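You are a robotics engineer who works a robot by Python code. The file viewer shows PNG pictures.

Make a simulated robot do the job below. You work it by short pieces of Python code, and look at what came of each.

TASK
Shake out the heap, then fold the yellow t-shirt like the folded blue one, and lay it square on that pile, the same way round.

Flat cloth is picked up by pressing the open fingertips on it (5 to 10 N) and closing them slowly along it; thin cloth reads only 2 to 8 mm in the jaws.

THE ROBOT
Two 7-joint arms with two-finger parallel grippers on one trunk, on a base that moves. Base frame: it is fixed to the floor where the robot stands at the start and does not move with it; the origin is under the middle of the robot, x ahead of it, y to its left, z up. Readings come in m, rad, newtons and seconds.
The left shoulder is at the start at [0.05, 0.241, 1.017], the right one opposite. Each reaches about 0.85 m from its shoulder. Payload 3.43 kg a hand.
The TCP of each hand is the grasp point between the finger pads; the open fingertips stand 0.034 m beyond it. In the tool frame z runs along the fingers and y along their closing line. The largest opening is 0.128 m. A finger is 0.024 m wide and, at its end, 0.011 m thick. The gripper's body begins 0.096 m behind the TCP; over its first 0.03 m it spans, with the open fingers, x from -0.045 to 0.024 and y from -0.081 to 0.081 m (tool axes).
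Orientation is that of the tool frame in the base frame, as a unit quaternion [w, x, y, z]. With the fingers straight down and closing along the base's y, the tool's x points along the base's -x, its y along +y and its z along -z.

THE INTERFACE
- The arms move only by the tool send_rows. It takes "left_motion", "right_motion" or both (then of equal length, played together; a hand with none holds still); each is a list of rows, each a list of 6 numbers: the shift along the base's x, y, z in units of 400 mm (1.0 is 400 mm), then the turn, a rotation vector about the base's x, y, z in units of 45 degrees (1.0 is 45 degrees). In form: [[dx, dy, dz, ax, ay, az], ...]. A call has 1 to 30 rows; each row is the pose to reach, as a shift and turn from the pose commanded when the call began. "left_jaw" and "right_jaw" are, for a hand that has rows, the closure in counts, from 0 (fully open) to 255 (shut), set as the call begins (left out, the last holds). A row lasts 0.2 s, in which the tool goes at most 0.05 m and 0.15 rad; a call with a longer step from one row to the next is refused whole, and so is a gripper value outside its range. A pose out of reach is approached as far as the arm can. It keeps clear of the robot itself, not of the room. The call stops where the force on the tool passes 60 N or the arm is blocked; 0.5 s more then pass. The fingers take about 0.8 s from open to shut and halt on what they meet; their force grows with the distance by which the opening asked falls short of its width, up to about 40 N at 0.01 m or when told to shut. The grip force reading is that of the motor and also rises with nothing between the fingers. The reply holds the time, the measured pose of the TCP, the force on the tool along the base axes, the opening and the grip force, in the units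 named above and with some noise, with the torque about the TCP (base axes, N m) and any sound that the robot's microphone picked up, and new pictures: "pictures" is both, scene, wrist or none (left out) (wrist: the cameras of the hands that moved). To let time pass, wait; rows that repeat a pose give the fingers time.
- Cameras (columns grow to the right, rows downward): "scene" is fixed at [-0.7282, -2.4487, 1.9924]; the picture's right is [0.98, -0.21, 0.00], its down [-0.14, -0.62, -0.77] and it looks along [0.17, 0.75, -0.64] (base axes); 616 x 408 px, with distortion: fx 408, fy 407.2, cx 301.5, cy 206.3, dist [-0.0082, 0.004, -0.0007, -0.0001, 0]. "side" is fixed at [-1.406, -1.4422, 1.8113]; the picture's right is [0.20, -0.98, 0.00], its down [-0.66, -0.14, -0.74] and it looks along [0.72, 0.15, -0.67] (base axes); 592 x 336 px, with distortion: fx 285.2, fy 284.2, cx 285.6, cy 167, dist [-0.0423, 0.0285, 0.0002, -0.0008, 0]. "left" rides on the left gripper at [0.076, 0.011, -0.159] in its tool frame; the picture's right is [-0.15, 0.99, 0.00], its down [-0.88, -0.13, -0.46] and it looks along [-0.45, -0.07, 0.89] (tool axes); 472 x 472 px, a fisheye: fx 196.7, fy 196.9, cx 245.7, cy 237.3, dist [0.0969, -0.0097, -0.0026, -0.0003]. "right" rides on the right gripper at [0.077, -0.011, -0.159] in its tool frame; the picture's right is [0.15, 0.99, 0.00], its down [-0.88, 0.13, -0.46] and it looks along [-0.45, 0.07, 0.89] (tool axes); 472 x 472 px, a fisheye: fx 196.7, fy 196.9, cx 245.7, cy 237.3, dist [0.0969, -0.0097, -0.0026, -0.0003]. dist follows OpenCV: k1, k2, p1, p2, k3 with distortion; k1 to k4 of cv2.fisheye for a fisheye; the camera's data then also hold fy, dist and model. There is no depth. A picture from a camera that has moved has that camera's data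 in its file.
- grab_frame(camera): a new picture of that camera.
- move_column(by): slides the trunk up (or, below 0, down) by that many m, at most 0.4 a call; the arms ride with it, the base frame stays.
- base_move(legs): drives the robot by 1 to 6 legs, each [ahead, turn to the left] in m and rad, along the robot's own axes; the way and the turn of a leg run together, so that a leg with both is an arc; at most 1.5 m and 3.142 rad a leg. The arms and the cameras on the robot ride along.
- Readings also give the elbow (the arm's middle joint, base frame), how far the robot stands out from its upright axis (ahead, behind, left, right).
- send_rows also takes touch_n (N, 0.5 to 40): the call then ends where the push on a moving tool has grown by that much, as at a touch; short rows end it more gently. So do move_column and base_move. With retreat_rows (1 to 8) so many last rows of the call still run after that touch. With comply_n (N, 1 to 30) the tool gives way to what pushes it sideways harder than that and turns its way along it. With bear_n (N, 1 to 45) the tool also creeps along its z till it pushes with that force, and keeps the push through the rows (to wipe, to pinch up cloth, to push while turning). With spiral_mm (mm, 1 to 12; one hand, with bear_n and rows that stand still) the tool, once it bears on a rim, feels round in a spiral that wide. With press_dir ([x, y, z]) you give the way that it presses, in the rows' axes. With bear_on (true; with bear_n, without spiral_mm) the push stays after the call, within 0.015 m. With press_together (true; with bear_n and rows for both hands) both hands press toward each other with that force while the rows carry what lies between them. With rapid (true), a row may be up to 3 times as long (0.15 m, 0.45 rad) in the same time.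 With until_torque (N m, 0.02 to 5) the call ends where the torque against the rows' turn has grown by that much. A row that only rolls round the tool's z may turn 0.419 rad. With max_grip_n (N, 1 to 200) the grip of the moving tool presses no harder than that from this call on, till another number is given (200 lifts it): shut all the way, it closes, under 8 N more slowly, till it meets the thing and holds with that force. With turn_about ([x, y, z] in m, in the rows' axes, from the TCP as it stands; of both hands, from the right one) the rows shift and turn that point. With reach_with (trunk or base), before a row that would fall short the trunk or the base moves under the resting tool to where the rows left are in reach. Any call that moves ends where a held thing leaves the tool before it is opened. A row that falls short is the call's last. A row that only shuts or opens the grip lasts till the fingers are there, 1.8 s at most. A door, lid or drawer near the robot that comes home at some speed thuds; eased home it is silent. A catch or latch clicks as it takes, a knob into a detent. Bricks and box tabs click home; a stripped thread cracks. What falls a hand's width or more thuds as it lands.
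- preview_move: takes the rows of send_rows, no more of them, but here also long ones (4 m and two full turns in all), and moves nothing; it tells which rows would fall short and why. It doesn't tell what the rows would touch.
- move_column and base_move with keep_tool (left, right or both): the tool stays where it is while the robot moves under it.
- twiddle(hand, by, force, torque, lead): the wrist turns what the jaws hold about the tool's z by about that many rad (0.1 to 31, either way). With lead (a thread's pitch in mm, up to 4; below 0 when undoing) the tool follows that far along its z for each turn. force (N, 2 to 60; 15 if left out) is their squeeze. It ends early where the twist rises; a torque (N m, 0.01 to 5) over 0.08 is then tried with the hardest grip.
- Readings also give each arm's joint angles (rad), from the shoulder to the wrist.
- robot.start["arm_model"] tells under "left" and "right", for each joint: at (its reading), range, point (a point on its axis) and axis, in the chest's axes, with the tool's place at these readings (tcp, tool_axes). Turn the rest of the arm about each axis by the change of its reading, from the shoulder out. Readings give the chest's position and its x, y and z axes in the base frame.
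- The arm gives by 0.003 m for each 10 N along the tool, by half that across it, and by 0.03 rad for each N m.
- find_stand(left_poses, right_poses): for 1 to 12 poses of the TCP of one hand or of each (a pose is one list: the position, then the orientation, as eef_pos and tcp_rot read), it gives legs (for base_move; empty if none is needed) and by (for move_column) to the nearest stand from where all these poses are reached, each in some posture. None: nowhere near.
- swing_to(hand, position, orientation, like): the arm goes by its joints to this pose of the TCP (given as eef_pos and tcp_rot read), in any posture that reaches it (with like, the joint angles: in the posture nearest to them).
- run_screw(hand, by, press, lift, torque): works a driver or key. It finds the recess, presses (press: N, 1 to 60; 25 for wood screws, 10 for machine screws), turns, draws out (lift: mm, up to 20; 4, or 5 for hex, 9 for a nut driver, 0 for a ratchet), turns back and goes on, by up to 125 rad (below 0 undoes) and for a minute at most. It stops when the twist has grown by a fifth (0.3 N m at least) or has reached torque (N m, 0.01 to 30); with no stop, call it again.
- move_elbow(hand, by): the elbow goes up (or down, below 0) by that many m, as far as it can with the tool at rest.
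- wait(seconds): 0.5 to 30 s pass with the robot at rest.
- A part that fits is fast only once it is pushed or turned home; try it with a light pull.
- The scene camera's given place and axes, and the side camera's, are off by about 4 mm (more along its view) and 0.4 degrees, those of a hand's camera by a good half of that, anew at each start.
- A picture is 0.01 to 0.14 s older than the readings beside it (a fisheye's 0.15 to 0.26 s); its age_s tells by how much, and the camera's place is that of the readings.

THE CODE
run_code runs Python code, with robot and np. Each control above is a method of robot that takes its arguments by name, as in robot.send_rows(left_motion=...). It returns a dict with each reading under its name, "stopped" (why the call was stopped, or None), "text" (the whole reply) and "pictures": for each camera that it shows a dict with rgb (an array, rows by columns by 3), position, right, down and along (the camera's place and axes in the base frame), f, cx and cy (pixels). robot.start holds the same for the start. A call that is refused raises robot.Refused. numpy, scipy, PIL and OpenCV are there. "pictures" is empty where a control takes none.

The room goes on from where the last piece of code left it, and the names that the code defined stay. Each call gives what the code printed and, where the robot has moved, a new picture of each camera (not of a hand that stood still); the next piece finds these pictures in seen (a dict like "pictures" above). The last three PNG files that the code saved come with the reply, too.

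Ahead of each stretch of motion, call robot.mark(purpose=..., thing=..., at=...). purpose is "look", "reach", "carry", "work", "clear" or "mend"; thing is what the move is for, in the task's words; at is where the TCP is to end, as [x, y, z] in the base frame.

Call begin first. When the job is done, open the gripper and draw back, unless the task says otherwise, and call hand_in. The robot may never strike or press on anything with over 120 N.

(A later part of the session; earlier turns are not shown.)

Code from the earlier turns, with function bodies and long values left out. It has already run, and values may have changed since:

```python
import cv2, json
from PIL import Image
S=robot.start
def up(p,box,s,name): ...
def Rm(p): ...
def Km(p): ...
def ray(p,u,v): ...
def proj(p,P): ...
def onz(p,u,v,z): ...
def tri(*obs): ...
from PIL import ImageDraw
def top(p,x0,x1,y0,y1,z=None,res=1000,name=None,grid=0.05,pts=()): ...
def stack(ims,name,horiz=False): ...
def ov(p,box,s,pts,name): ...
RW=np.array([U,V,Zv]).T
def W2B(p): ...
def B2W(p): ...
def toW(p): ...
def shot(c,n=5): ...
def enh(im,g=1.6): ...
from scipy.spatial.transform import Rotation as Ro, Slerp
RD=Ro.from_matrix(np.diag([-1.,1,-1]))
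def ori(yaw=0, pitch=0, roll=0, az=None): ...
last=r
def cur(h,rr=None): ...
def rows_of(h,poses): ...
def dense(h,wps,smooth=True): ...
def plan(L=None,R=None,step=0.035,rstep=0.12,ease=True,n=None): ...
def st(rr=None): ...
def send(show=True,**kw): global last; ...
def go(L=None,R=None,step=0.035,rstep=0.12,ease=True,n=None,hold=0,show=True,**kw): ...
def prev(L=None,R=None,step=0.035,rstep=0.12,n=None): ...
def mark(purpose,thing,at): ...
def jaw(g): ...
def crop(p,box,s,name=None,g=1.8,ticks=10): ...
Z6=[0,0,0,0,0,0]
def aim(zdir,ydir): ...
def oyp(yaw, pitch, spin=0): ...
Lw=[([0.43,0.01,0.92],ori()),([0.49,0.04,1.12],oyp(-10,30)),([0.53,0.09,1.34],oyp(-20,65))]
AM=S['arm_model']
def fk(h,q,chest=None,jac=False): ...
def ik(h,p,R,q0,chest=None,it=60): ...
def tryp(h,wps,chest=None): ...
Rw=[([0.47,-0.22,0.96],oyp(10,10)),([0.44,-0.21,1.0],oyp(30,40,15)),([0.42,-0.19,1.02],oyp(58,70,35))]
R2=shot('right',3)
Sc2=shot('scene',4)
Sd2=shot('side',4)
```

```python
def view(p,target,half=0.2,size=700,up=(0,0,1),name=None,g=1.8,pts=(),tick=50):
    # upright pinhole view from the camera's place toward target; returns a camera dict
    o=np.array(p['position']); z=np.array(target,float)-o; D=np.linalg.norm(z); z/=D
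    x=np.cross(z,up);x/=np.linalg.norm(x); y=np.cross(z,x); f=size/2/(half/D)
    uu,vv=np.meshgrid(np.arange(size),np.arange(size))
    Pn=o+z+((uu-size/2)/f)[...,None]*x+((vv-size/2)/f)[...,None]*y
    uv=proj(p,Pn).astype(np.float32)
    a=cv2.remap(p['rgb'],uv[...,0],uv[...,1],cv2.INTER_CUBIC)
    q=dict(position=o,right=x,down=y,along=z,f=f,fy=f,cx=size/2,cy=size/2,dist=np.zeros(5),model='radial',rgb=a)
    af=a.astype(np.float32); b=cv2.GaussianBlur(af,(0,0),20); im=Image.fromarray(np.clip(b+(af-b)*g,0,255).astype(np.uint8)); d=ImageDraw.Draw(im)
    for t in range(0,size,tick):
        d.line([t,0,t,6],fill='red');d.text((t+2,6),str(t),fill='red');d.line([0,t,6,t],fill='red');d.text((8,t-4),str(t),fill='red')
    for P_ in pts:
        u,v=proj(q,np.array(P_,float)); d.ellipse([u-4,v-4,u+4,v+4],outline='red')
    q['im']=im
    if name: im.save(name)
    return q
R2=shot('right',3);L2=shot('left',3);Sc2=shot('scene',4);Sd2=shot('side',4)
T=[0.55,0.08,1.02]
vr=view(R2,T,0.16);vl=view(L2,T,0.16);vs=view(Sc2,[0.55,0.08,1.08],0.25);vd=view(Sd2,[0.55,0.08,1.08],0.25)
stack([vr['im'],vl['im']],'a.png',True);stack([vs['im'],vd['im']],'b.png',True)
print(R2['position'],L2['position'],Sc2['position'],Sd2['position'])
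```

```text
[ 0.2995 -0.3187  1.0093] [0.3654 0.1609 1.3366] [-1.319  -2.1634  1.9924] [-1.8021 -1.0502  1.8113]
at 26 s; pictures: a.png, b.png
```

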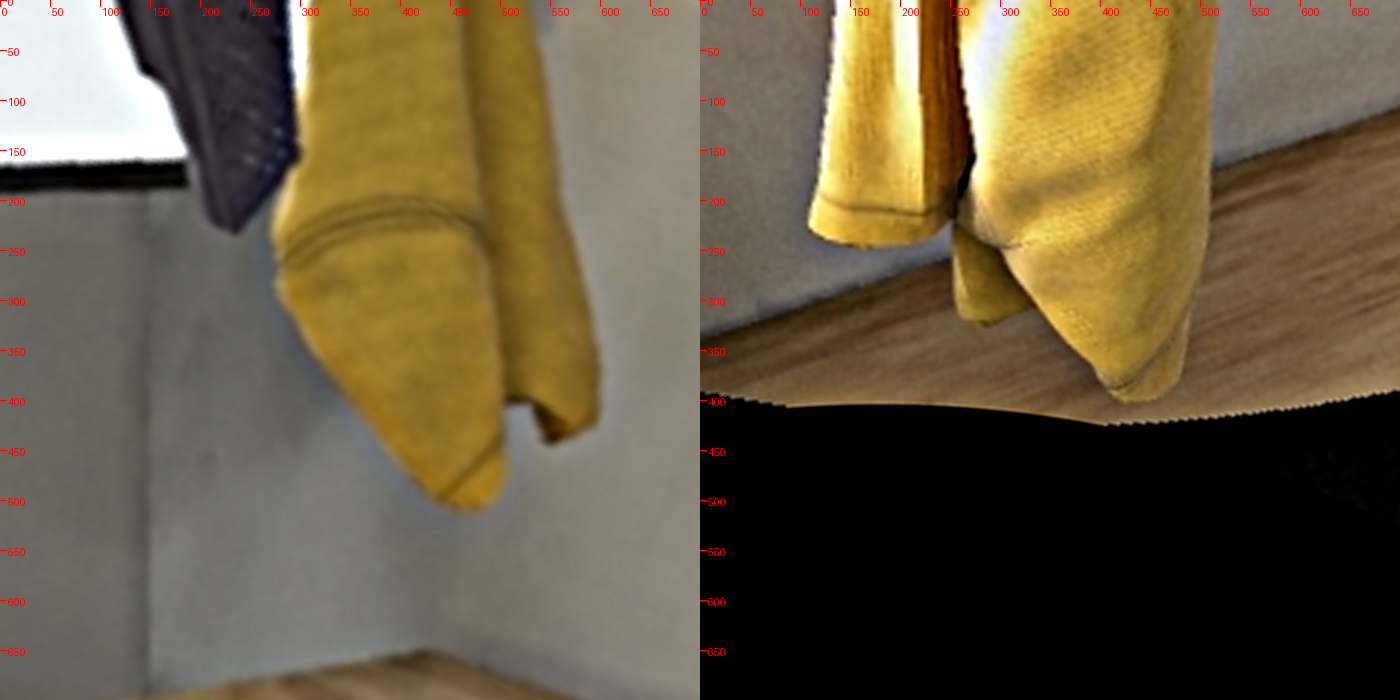

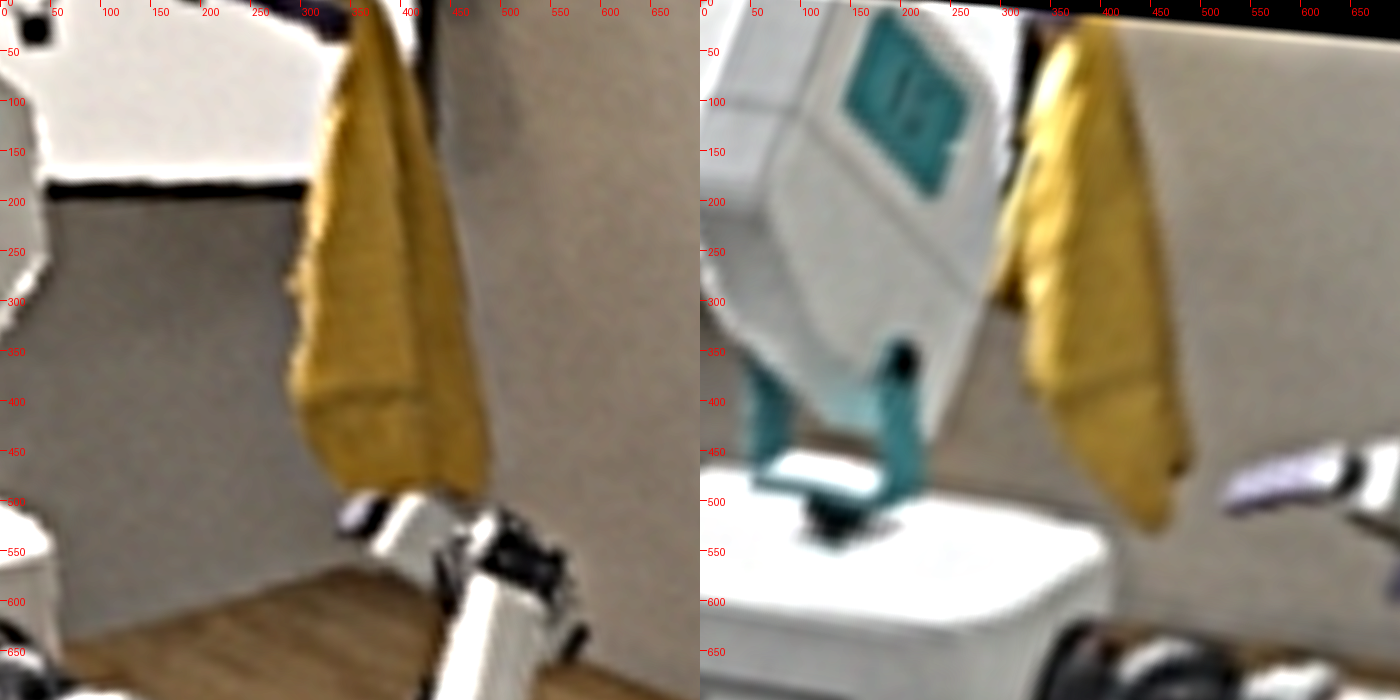

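```python
print('cuff',tri((vr,470,508),(vl,430,400),(vd,455,532)),tri((vr,470,508),(vl,430,400)))
print('cuff line L',tri((vr,440,500),(vl,408,388)))
print('cuff line R',tri((vr,503,440),(vl,484,335)))
print('shoulder',tri((vr,280,268),(vl,300,243)),tri((vr,280,268),(vl,300,243),(vs,292,402)))
print('seam R',tri((vr,482,228),(vs,425,392),(vd,455,375)))
print('hemcorner',tri((vr,550,440),(vl,285,322)))
vl2=view(L2,[0.53,0.09,1.16],0.17,900,name='a.png')
vr2=view(R2,[0.53,0.07,1.07],0.14,900,name='b.png',g=2.5)
```

```text
cuff (array([0.5616, 0.0166, 0.9465]), [0.0095, 0.0208, 0.0135]) (array([0.5596, 0.025 , 0.9464]), [0.0143, 0.0143])
cuff line L (array([0.5622, 0.039 , 0.9514]), [0.0073, 0.0073])
cuff line R (array([ 0.5612, -0.0039,  0.979 ]), [0.0073, 0.0073])
shoulder (array([0.5478, 0.1055, 1.0743]), [0.0232, 0.0232]) (array([0.5389, 0.105 , 1.0613]), [0.0106, 0.0376, 0.0287])
seam R (array([0.5588, 0.0019, 1.0674]), [0.0036, 0.0042, 0.0015])
hemcorner (array([0.639 , 0.0747, 0.9632]), [0.0248, 0.0248])
at 26 s; pictures: a.png, b.png
```

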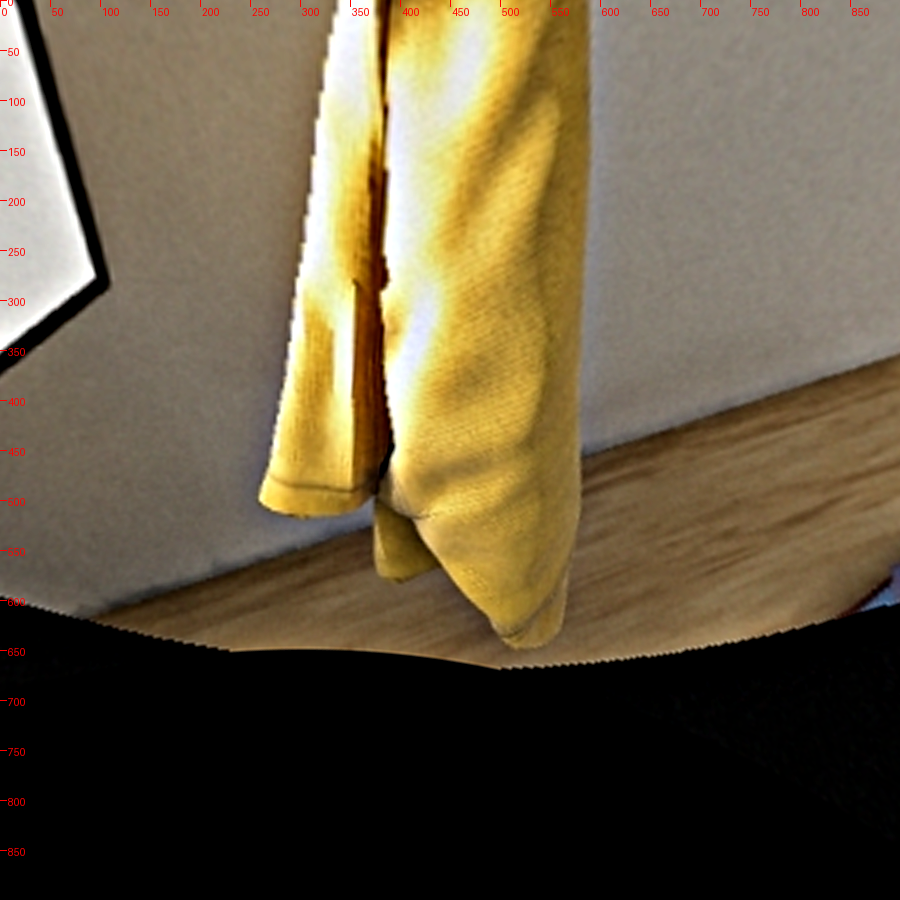

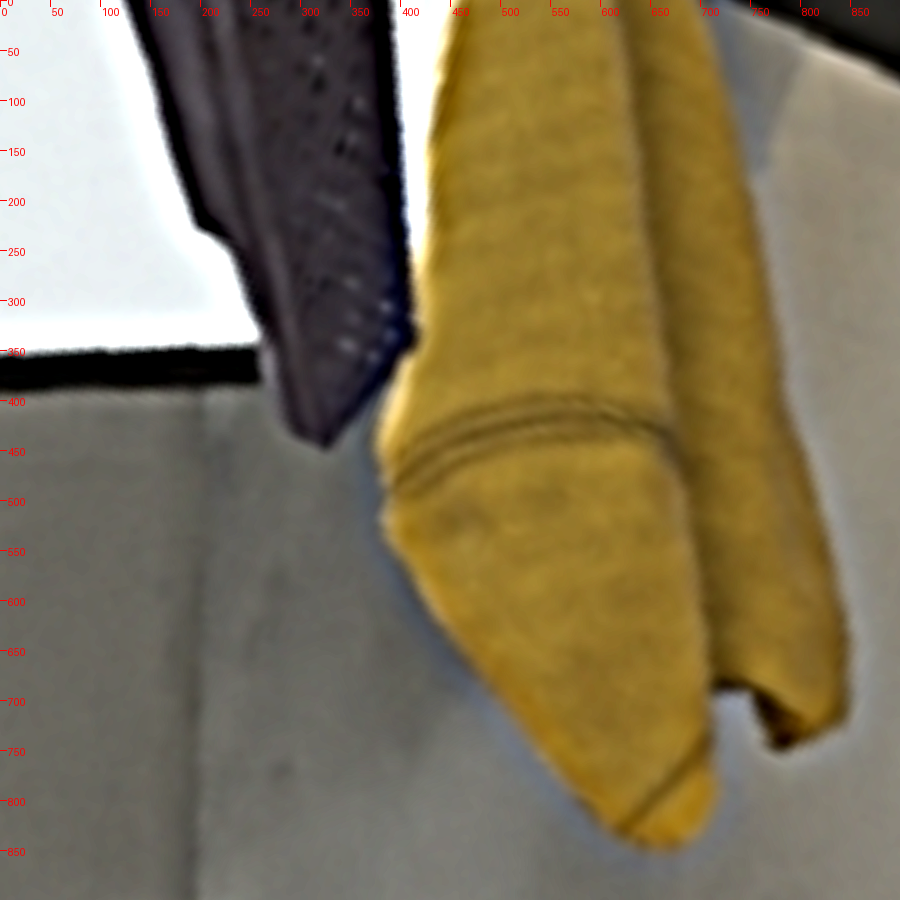

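```python
last=robot.wait(seconds=2)
R2=shot('right',3);L2=shot('left',3);Sc2=shot('scene',4);Sd2=shot('side',4)
vr=view(R2,T,0.16);vl=view(L2,T,0.16);vs=view(Sc2,[0.55,0.08,1.08],0.25);vd=view(Sd2,[0.55,0.08,1.08],0.25)
stack([vr['im'],vl['im']],'a.png',True);stack([vs['im'],vd['im']],'b.png',True)
st()
```

```text
left [0.5292 0.0904 1.3367] z [ 0.85 -0.3  -0.43] y [0.34 0.94 0.  ] F [-1.1 -0.1  0.3] gap 0.0067 g 27.6 q [ 2.6   0.49 -1.62  1.3  -1.4   1.25 -2.52] el [0.2  0.37 1.26]
right [ 0.4202 -0.1898  1.0199] z [ 0.5   0.8  -0.34] y [-0.59  0.6   0.54] F [ 1.1 -3.4 -0.6] gap 0.128 g 0.1 q [ 2.39  1.56 -2.07  2.26 -0.89  0.66 -3.02] el [ 0.07 -0.55  1.02]
t 27.6 chest [ 0.002  -0.0013  1.0167]
at 28 s; pictures: scene, side, a.png, b.png
```

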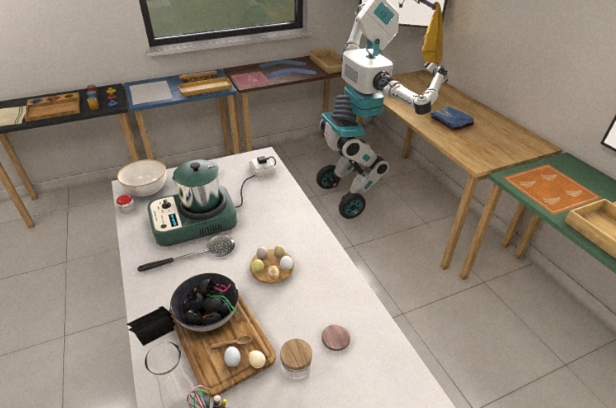

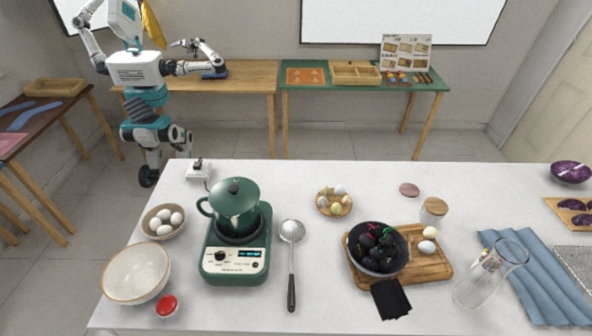

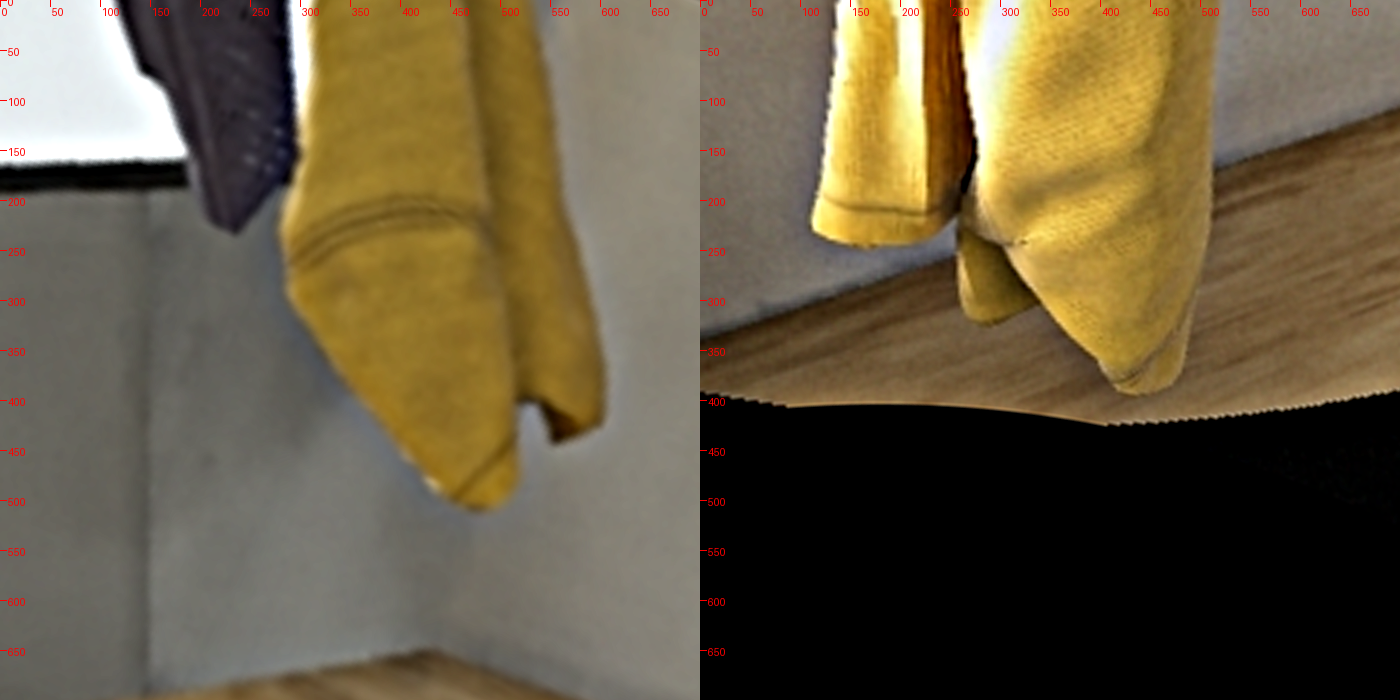

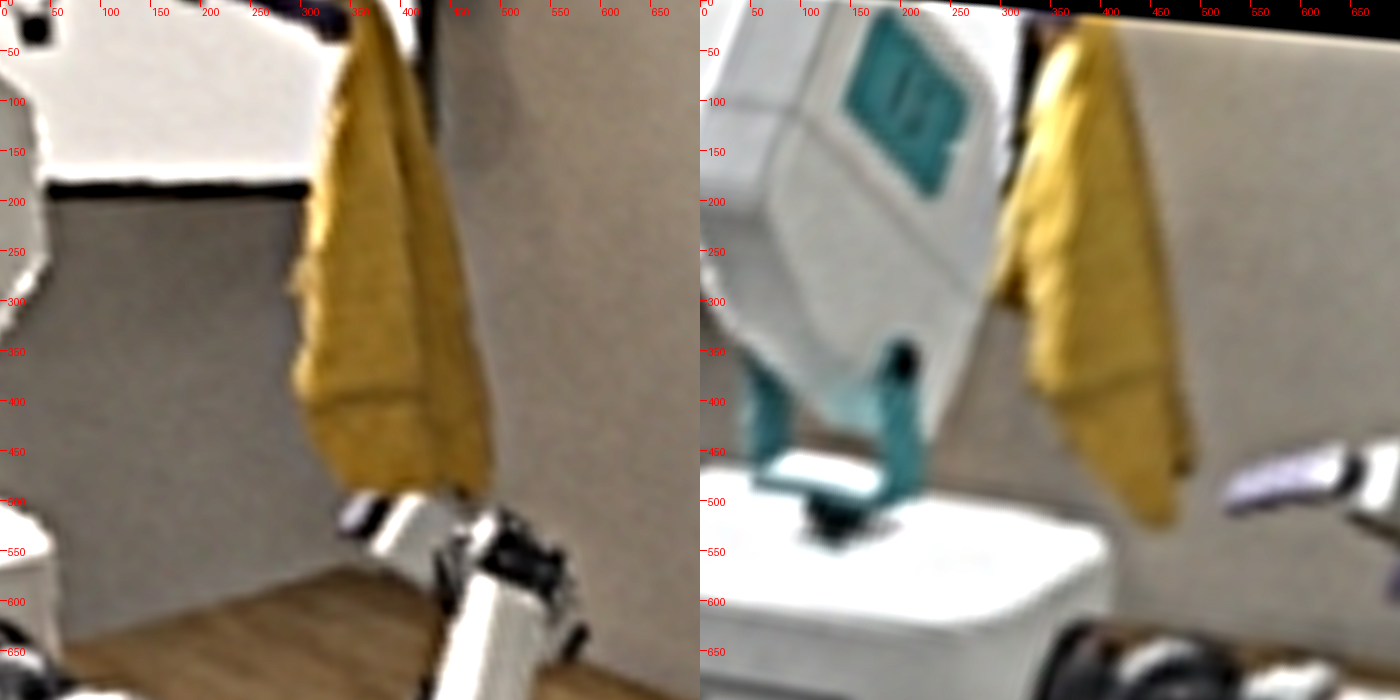

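```python
def epi(src,uvs,dst,rng=(0.3,0.55),stepd=0.02):
    im=dst['im'].copy(); d=ImageDraw.Draw(im)
    cols=['red','cyan','lime','magenta','blue','white']
    for (u,v),c in zip(uvs,cols):
        o,dd=ray(src,u,v); ts=np.arange(rng[0],rng[1],stepd); uv=proj(dst,o+ts[:,None]*dd)
        d.line([tuple(x) for x in uv],fill=c)
        for t,x in zip(ts,uv): d.ellipse([x[0]-2,x[1]-2,x[0]+2,x[1]+2],fill=c); d.text((x[0]+3,x[1]),'%d'%round(t*100),fill=c)
    return im
uvs=[(478,510),(288,268),(490,228),(555,442),(515,435)]
stack([epi(vr,uvs,vl,(0.34,0.56)),epi(vr,uvs,vd,(0.34,0.56),0.04)],'a.png',True)
for u in uvs:
    o,dd=ray(vr,*u); print(u,o+0.42*dd,dd)
```

```text
(478, 510) [0.5627 0.004  0.9547] [ 0.6266  0.7684 -0.13  ]
(288, 268) [0.5001 0.0478 1.052 ] [0.4775 0.8727 0.1018]
(490, 228) [0.5663 0.0004 1.0676] [0.6352 0.7598 0.1389]
(555, 442) [ 0.5873 -0.0141  0.982 ] [ 0.6853  0.7254 -0.065 ]
(515, 435) [ 0.5758 -0.0034  0.9846] [ 0.6578  0.7509 -0.0588]
at 28 s; pictures: a.png
```

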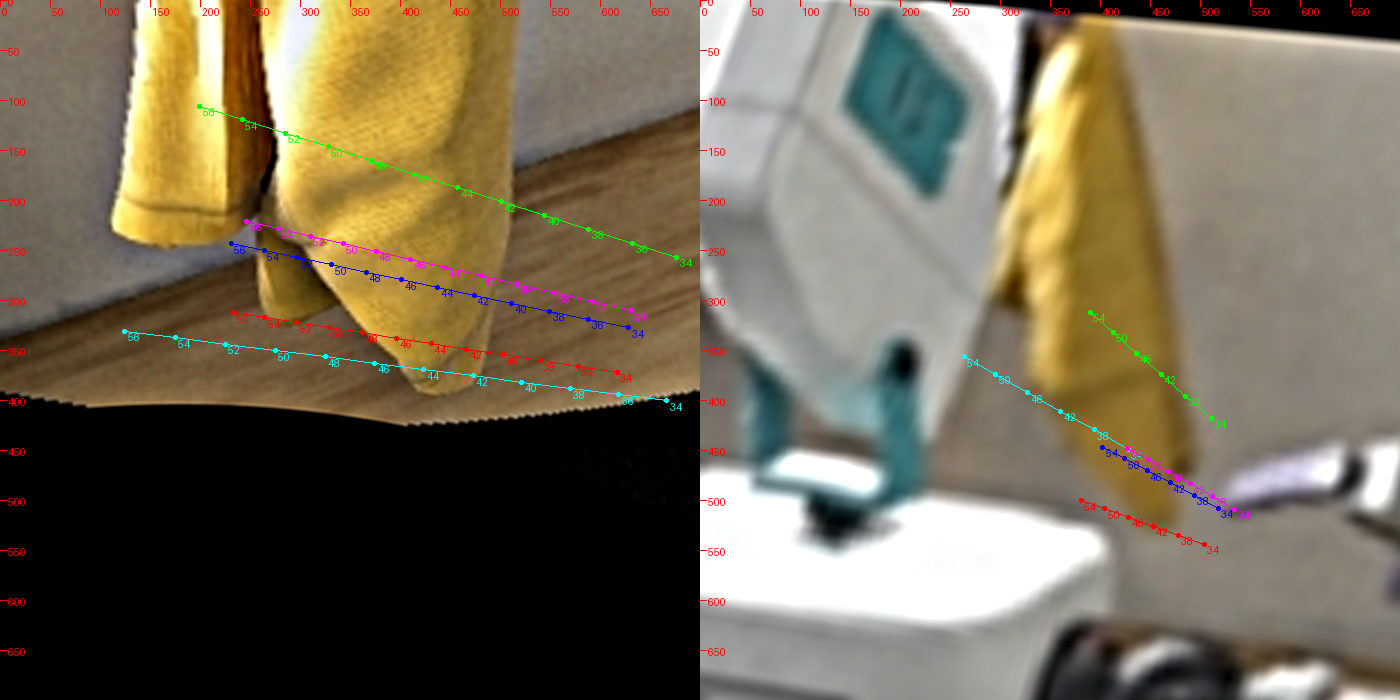

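```python
ch=(np.eye(3),np.array([0.002,-0.001,1.197]))
tryp('right',[cur('right')],ch);tryp('left',[cur('left')],ch)
Lw=[([0.51,0.11,1.29],oyp(0,40,-25)),([0.48,0.13,1.245],oyp(20,15,-50))]
Rw=[([0.41,-0.19,0.98],oyp(58,75,110)),([0.40,-0.13,0.95],oyp(60,80,180))]
tryp('left',Lw,ch)
Rw_=[([0.41,-0.19,0.98],oyp(58,75,s)) for s in (60,110,150)]+Rw[1:]+[([0.47,0.08,0.94],oyp(65,85,180)),([0.48,-0.03,1.0],oyp(65,55,175)),([0.48,-0.1,1.1],oyp(60,30,160)),([0.48,-0.13,1.2],ori(-90,15,10))]
tryp('right',Rw_,ch)
```

```text
right [ 0.42 -0.19  1.02] err 0.277 [ 1.74  1.56 -2.1   2.25 -0.53  0.28 -2.97] el [ 0.07 -0.55  1.19]
left [0.529 0.09  1.337] err 0.000 [ 2.32  0.74 -1.61  1.95 -1.81  1.13 -2.09] el [0.23 0.43 1.36]
left [0.51 0.11 1.29] err 0.000 [ 2.41  0.52 -1.71  1.71 -1.46  1.49 -1.53] el [0.24 0.38 1.4 ]
left [0.48  0.13  1.245] err 0.000 [ 2.37  0.43 -1.8   1.47 -1.13  1.71 -0.94] el [0.26 0.35 1.4 ]
right [ 0.41 -0.19  0.98] err 0.172 [ 2.7   2.31 -2.54  2.26 -1.27  0.78 -2.97] el [-0.02 -0.48  1.01]
right [ 0.41 -0.19  0.98] err 0.141 [ 0.83  1.52 -1.4   2.18  0.17  0.31 -2.97] el [ 0.08 -0.55  1.18]
right [ 0.41 -0.19  0.98] err 0.000 [ 0.73  1.52 -1.31  2.18  0.17  0.31 -2.74] el [ 0.08 -0.55  1.18]
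right [ 0.4  -0.13  0.95] err 0.000 [ 0.41  1.31 -1.08  2.16  0.31  0.24 -2.53] el [ 0.1  -0.54  1.11]
right [0.47 0.08 0.94] err 0.000 [ 0.72  0.59 -1.3   1.8  -0.06 -0.01 -2.23] el [ 0.23 -0.4   1.  ]
right [ 0.48 -0.03  1.  ] err 0.000 [ 2.07  0.67 -2.4   2.04  0.55 -0.02 -2.04] el [ 0.28 -0.42  1.3 ]
right [ 0.48 -0.1   1.1 ] err 0.000 [ 2.5   0.6  -2.41  1.9  -0.76  0.7  -0.63] el [ 0.22 -0.41  1.4 ]
right [ 0.48 -0.13  1.2 ] err 0.000 [ 2.41  0.61 -1.96  1.68 -1.01  1.36 -0.61] el [ 0.23 -0.41  1.39]
at 28 s; pictures: none, as the robot has not moved
```

```python
Lw=[([0.50,0.11,1.29],oyp(0,45,-20)),([0.46,0.15,1.235],oyp(0,20,-70))]
Rw=[([0.41,-0.18,0.99],oyp(58,72,110)),([0.39,-0.11,0.95],oyp(60,78,180))]
tryp('left',Lw);tryp('right',Rw)
prev(Lw,Rw,rstep=0.135); print(len(plan(Lw,Rw,rstep=0.135)['left_motion']))
```

```text
left [0.5  0.11 1.29] err 0.000 [ 2.61  0.31 -1.63  1.12 -1.36  1.69 -1.97] el [0.21 0.31 1.28]
left [0.46  0.15  1.235] err 0.000 [ 2.6   0.32 -1.77  1.   -1.03  1.94 -1.21] el [0.21 0.32 1.27]
right [ 0.41 -0.18  0.99] err 0.000 [ 2.02  1.61 -1.82  2.34 -0.91  0.54 -1.78] el [ 0.06 -0.55  1.02]
right [ 0.39 -0.11  0.95] err 0.002 [ 1.74  1.49 -1.82  2.48 -1.29  0.15 -0.34] el [ 0.09 -0.55  1.02]
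every row is in reach
20
at 28 s; pictures: scene, side
```

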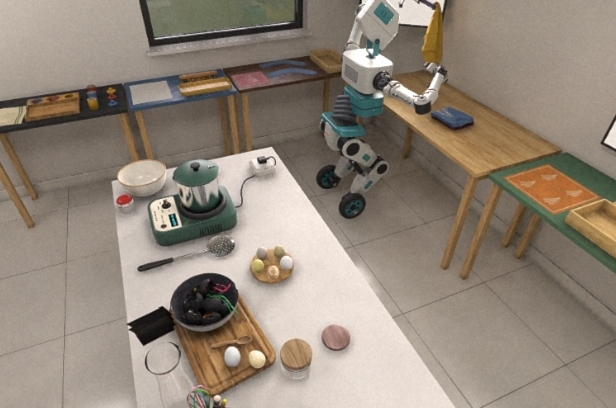

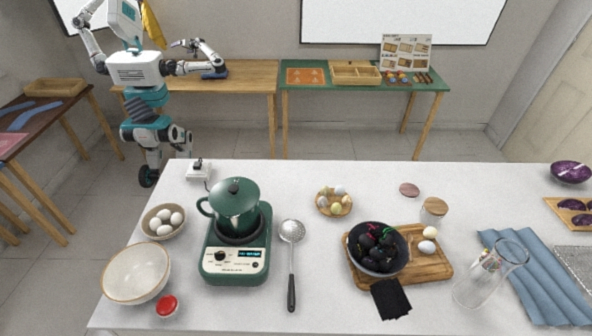

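```python
Rw[-1]=([0.40,-0.11,0.95],oyp(62,78,180))
mark("reach","yellow t-shirt shoulder",Rw[-1][0])
go(Lw,Rw,rstep=0.135,right_jaw=jaw(0.07))
import time; time.sleep(1.5)
R2=shot('right',3);L2=shot('left',3);Sc2=shot('scene',4);Sd2=shot('side',4)
T=[0.48,0.13,0.98]
vr=view(R2,T,0.2);vl=view(L2,T,0.16,up=(1,0,0));vs=view(Sc2,[0.48,0.13,1.0],0.25);vd=view(Sd2,[0.48,0.13,1.0],0.25)
stack([vr['im'],vl['im']],'a.png',True);stack([vs['im'],vd['im']],'b.png',True)
```

```text
NOTE ["left joints allow a turn about the tool's z of: [1.745, -4.363]", "right joints allow a turn about the tool's z of: [4.538, -2.443]"]
left [0.4611 0.1499 1.2347] z [ 0.35  0.   -0.94] y [-0.88  0.34 -0.33] F [-0.1  1.  -0.7] gap 0.0062 g 36.4 q [ 2.62  0.32 -1.82  1.01 -1.    1.91 -1.21] el [0.21 0.32 1.27]
right [ 0.4001 -0.1105  0.9496] z [ 0.46  0.86 -0.21] y [ 0.88 -0.47 -0.  ] F [ 1.6 -3.6 -0.7] gap 0.0694 g 0.0 q [ 2.03  1.44 -2.13  2.42 -0.77  0.15 -0.85] el [ 0.11 -0.55  1.03]
t 32.1 chest [ 0.002  -0.0014  1.0168]
at 36 s; pictures: scene, right, left, side, a.png, b.png
```

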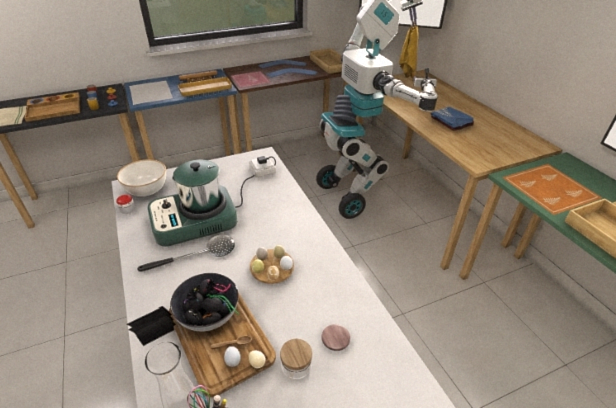

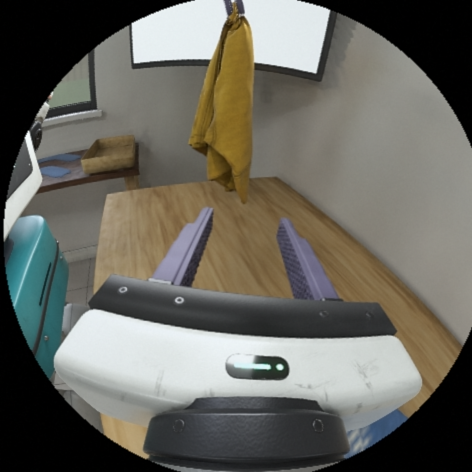

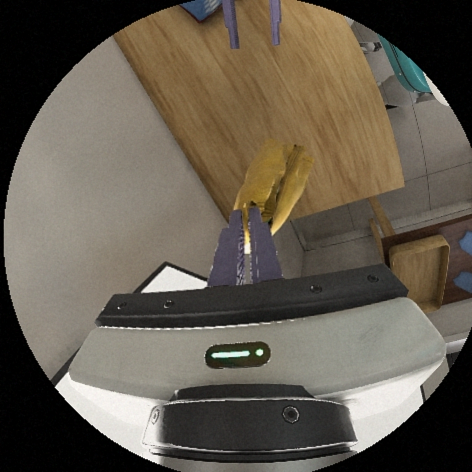

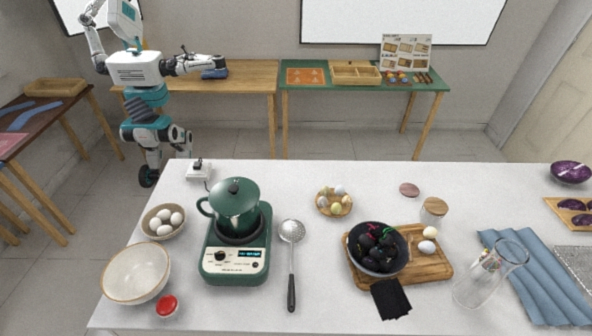

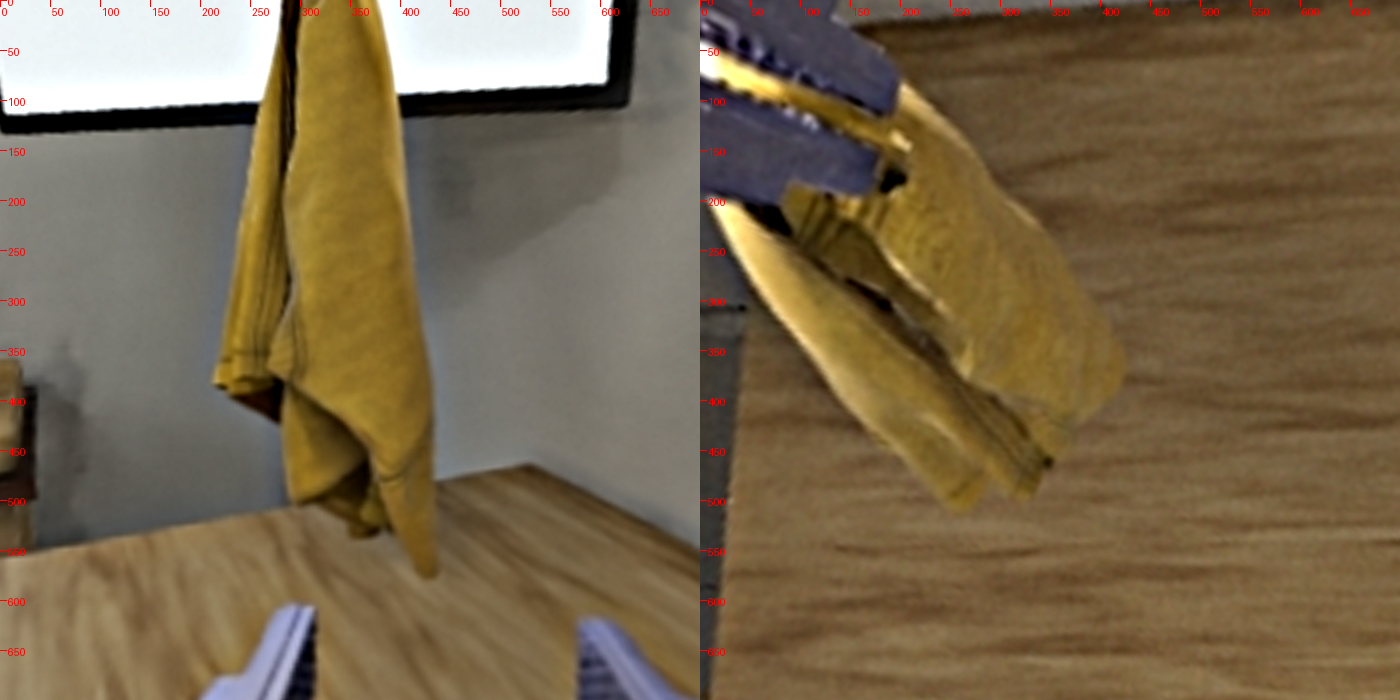

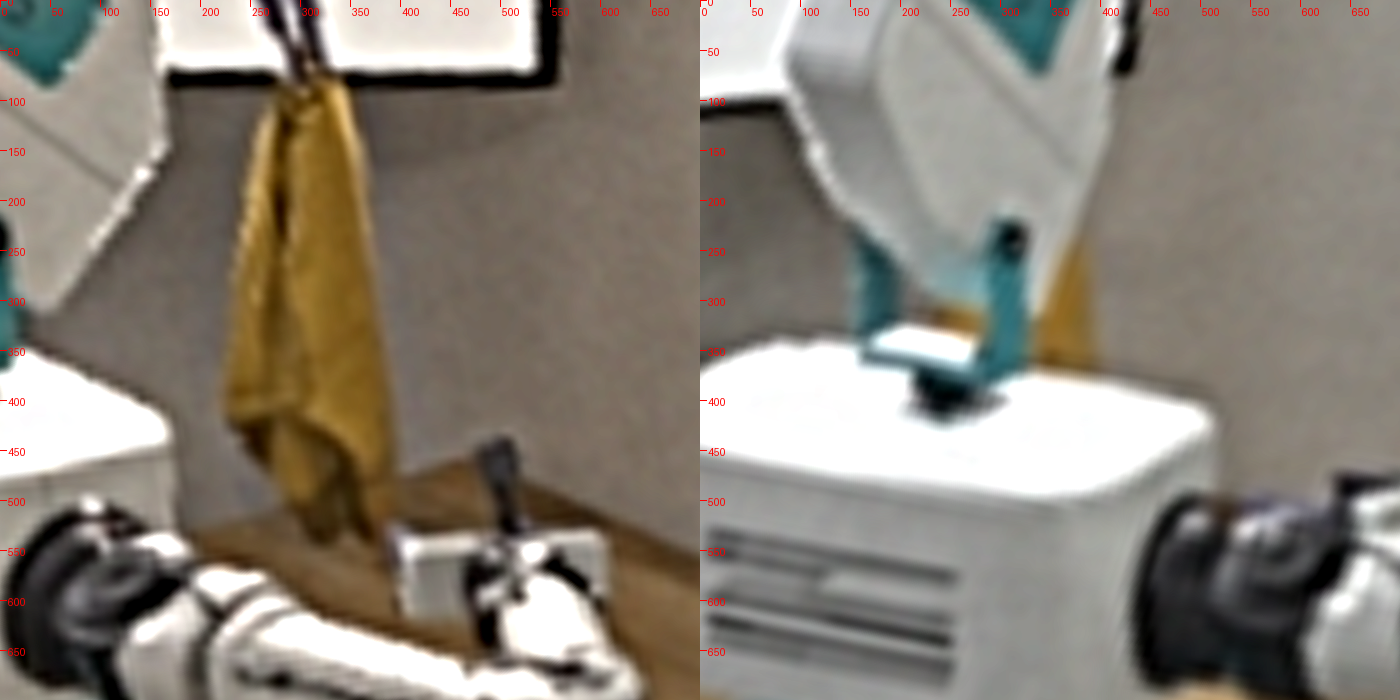

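```python
R2=shot('right',4);L2=shot('left',4)
T=[0.49,0.11,0.94]
vr=view(R2,T,0.11,g=2.2);vl=view(L2,T,0.11,up=(1,0,0),g=2.2)
stack([vr['im'],vl['im']],'a.png',True)
print(R2['position'],L2['position'])
```

```text
[ 0.3245 -0.2287  1.0579] [0.3695 0.0819 1.3713]
at 36 s; pictures: a.png
```

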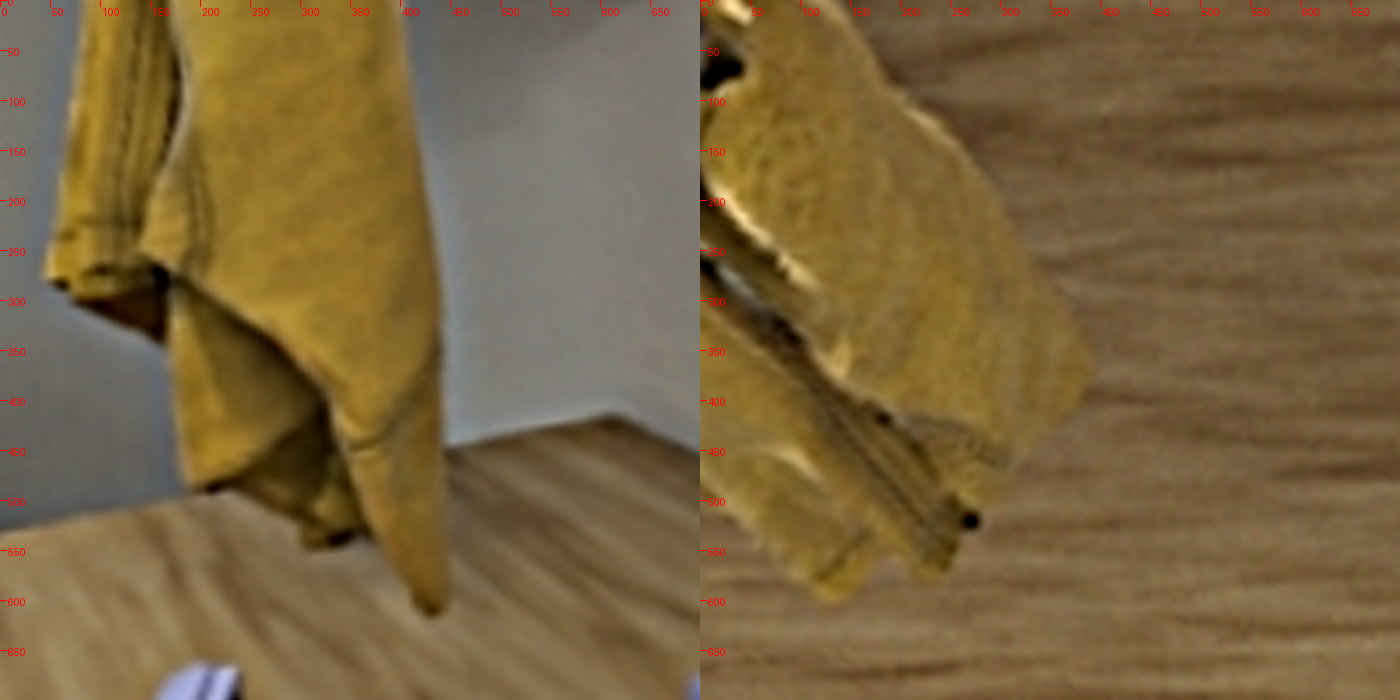

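```python
uvs=[(345,442),(140,250),(432,615),(440,345),(50,275)]
vs=view(Sc2,T,0.15)
stack([epi(vr,uvs,vl,(0.32,0.47),0.02),epi(vr,uvs,vs,(0.32,0.47),0.04)],'a.png',True)
for u in uvs:
    o,dd=ray(vr,*u); print(u,o+0.38*dd,dd)
```

```text
(345, 442) [0.4783 0.0895 0.9183] [ 0.4047  0.8374 -0.3674]
(140, 250) [0.4289 0.1271 0.9747] [ 0.2745  0.9363 -0.2188]
(432, 615) [0.4915 0.0579 0.8725] [ 0.4393  0.7542 -0.488 ]
(440, 345) [0.5079 0.0848 0.9462] [ 0.4826  0.8251 -0.294 ]
(50, 275) [0.4029 0.1323 0.9688] [ 0.2061  0.95   -0.2346]
at 36 s; pictures: a.png
```

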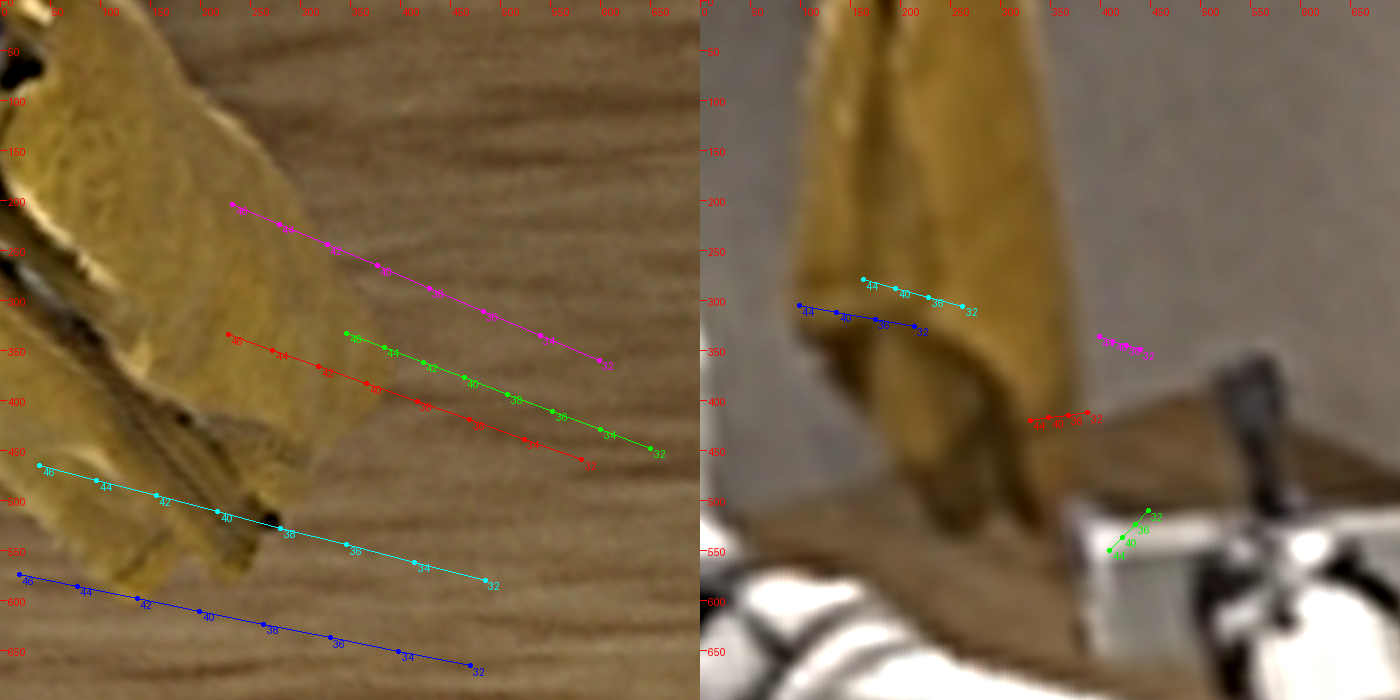

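```python
Rg=oyp(52,80,180); zt=Rg.as_matrix()[:,2]; G=np.array([0.488,0.094,0.919])
mark("reach","yellow t-shirt shoulder",G)
go(R=[(G-0.085*zt,Rg)])
R3=shot('right',3);L3=shot('left',3)
vr3=view(R3,T,0.11,g=2.2,pts=[(0.482,0.098,0.915)]);vl3=view(L3,T,0.11,up=(1,0,0),g=2.2,pts=[(0.482,0.098,0.915)])
stack([vr3['im'],vl3['im']],'a.png',True)
```

```text
NOTE ["right joints allow a turn about the tool's z of: [6.283, -2.443]"]
left [0.461  0.1499 1.2346] z [ 0.35  0.   -0.94] y [-0.88  0.34 -0.33] F [-0.6  1.1  0.3] gap 0.0062 g 36.3 q [ 2.62  0.32 -1.82  1.   -1.01  1.91 -1.22] el [0.21 0.32 1.27]
right [0.436  0.0286 0.9337] z [ 0.6   0.78 -0.17] y [ 0.79 -0.61  0.01] F [ 0.8 -4.4 -1.1] gap 0.0694 g 0.0 q [ 2.04  0.64 -2.22  2.39 -0.31 -0.74 -1.01] el [ 0.29 -0.42  1.12]
t 37.3 chest [ 0.0019 -0.0014  1.0159]
at 37 s; pictures: scene, right, side, a.png
```

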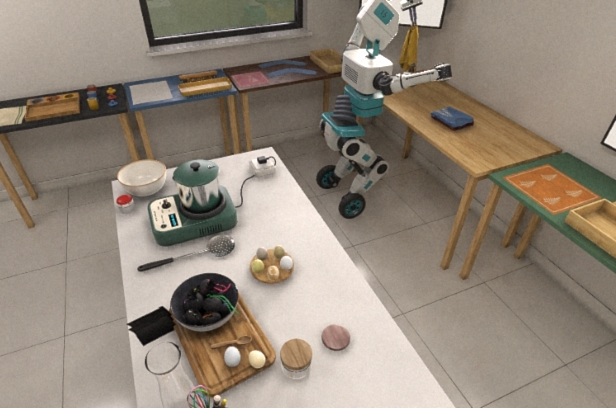

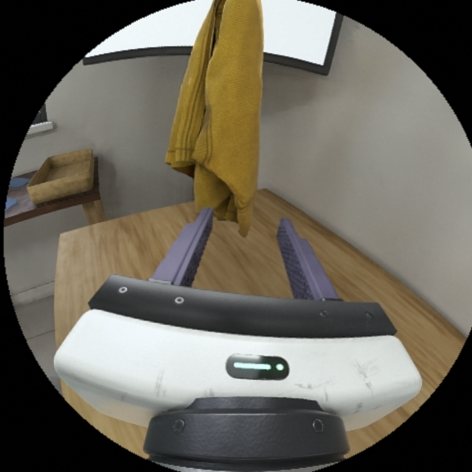

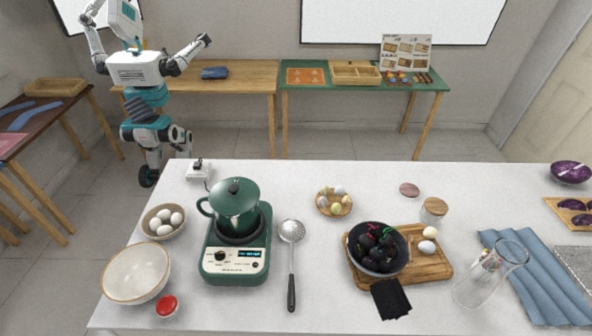

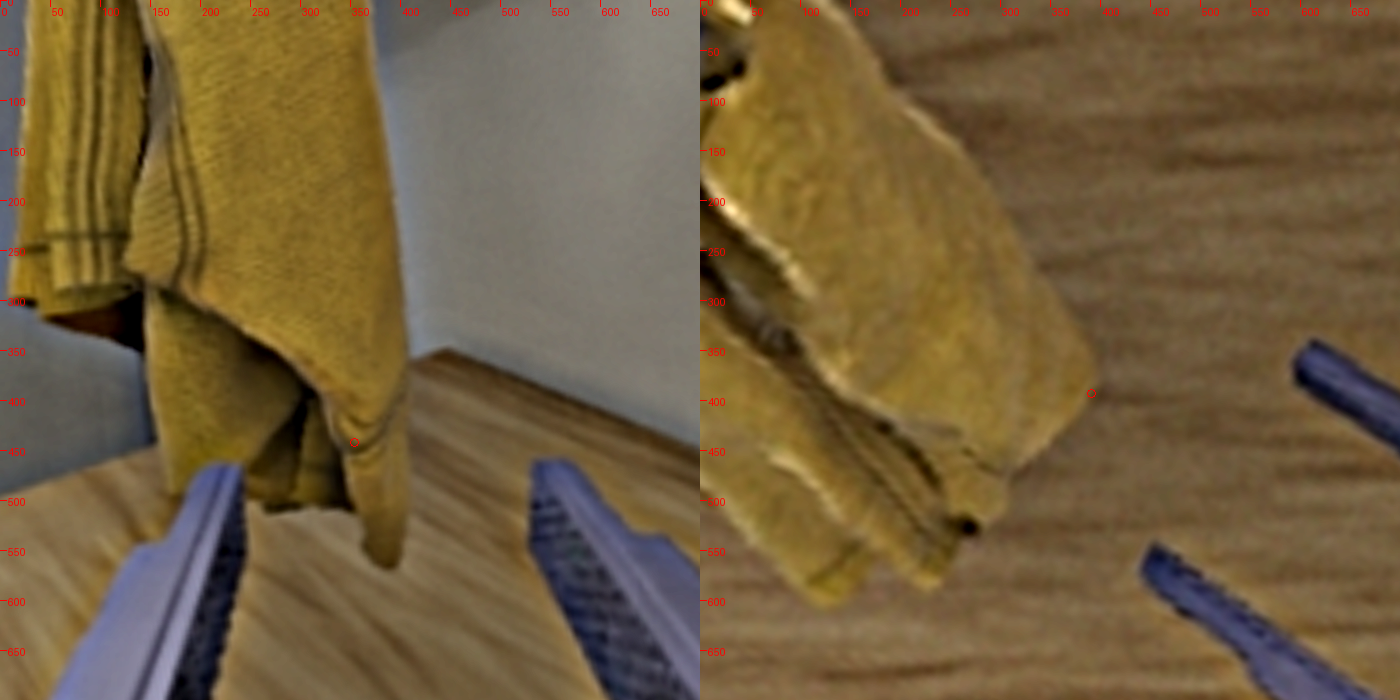

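```python
go(R=[(G+[0,0,0.003],Rg)],step=0.025,show=False)
send(right_motion=[Z6]*5,right_jaw=255,max_grip_n=35)
R3=shot('right',2);L3=shot('left',2)
vr3=view(R3,T,0.11,g=2.2);vl3=view(L3,T,0.11,up=(1,0,0),g=2.2)
stack([vr3['im'],vl3['im']],'a.png',True)
```

```text
NOTE ["right joints allow a turn about the tool's z of: [5.585, -2.618]"]
NOTE ["right joints allow a turn about the tool's z of: [5.585, -2.618]"]
left [0.4611 0.1499 1.2348] z [ 0.35  0.   -0.94] y [-0.88  0.34 -0.33] F [0.2 1.1 0.2] gap 0.0062 g 36.1 q [ 2.62  0.32 -1.82  1.   -1.01  1.91 -1.22] el [0.21 0.32 1.27]
right [0.4883 0.094  0.9223] z [ 0.6   0.78 -0.17] y [ 0.79 -0.61 -0.  ] F [ 1.7 -4.1 -2.4] gap 0.003 g 40.1 q [ 1.93  0.41 -2.13  2.11 -0.26 -0.7  -0.97] el [ 0.33 -0.35  1.11]
t 42.0 chest [ 0.002  -0.0013  1.0159]
at 42 s; pictures: scene, right, side, a.png
```

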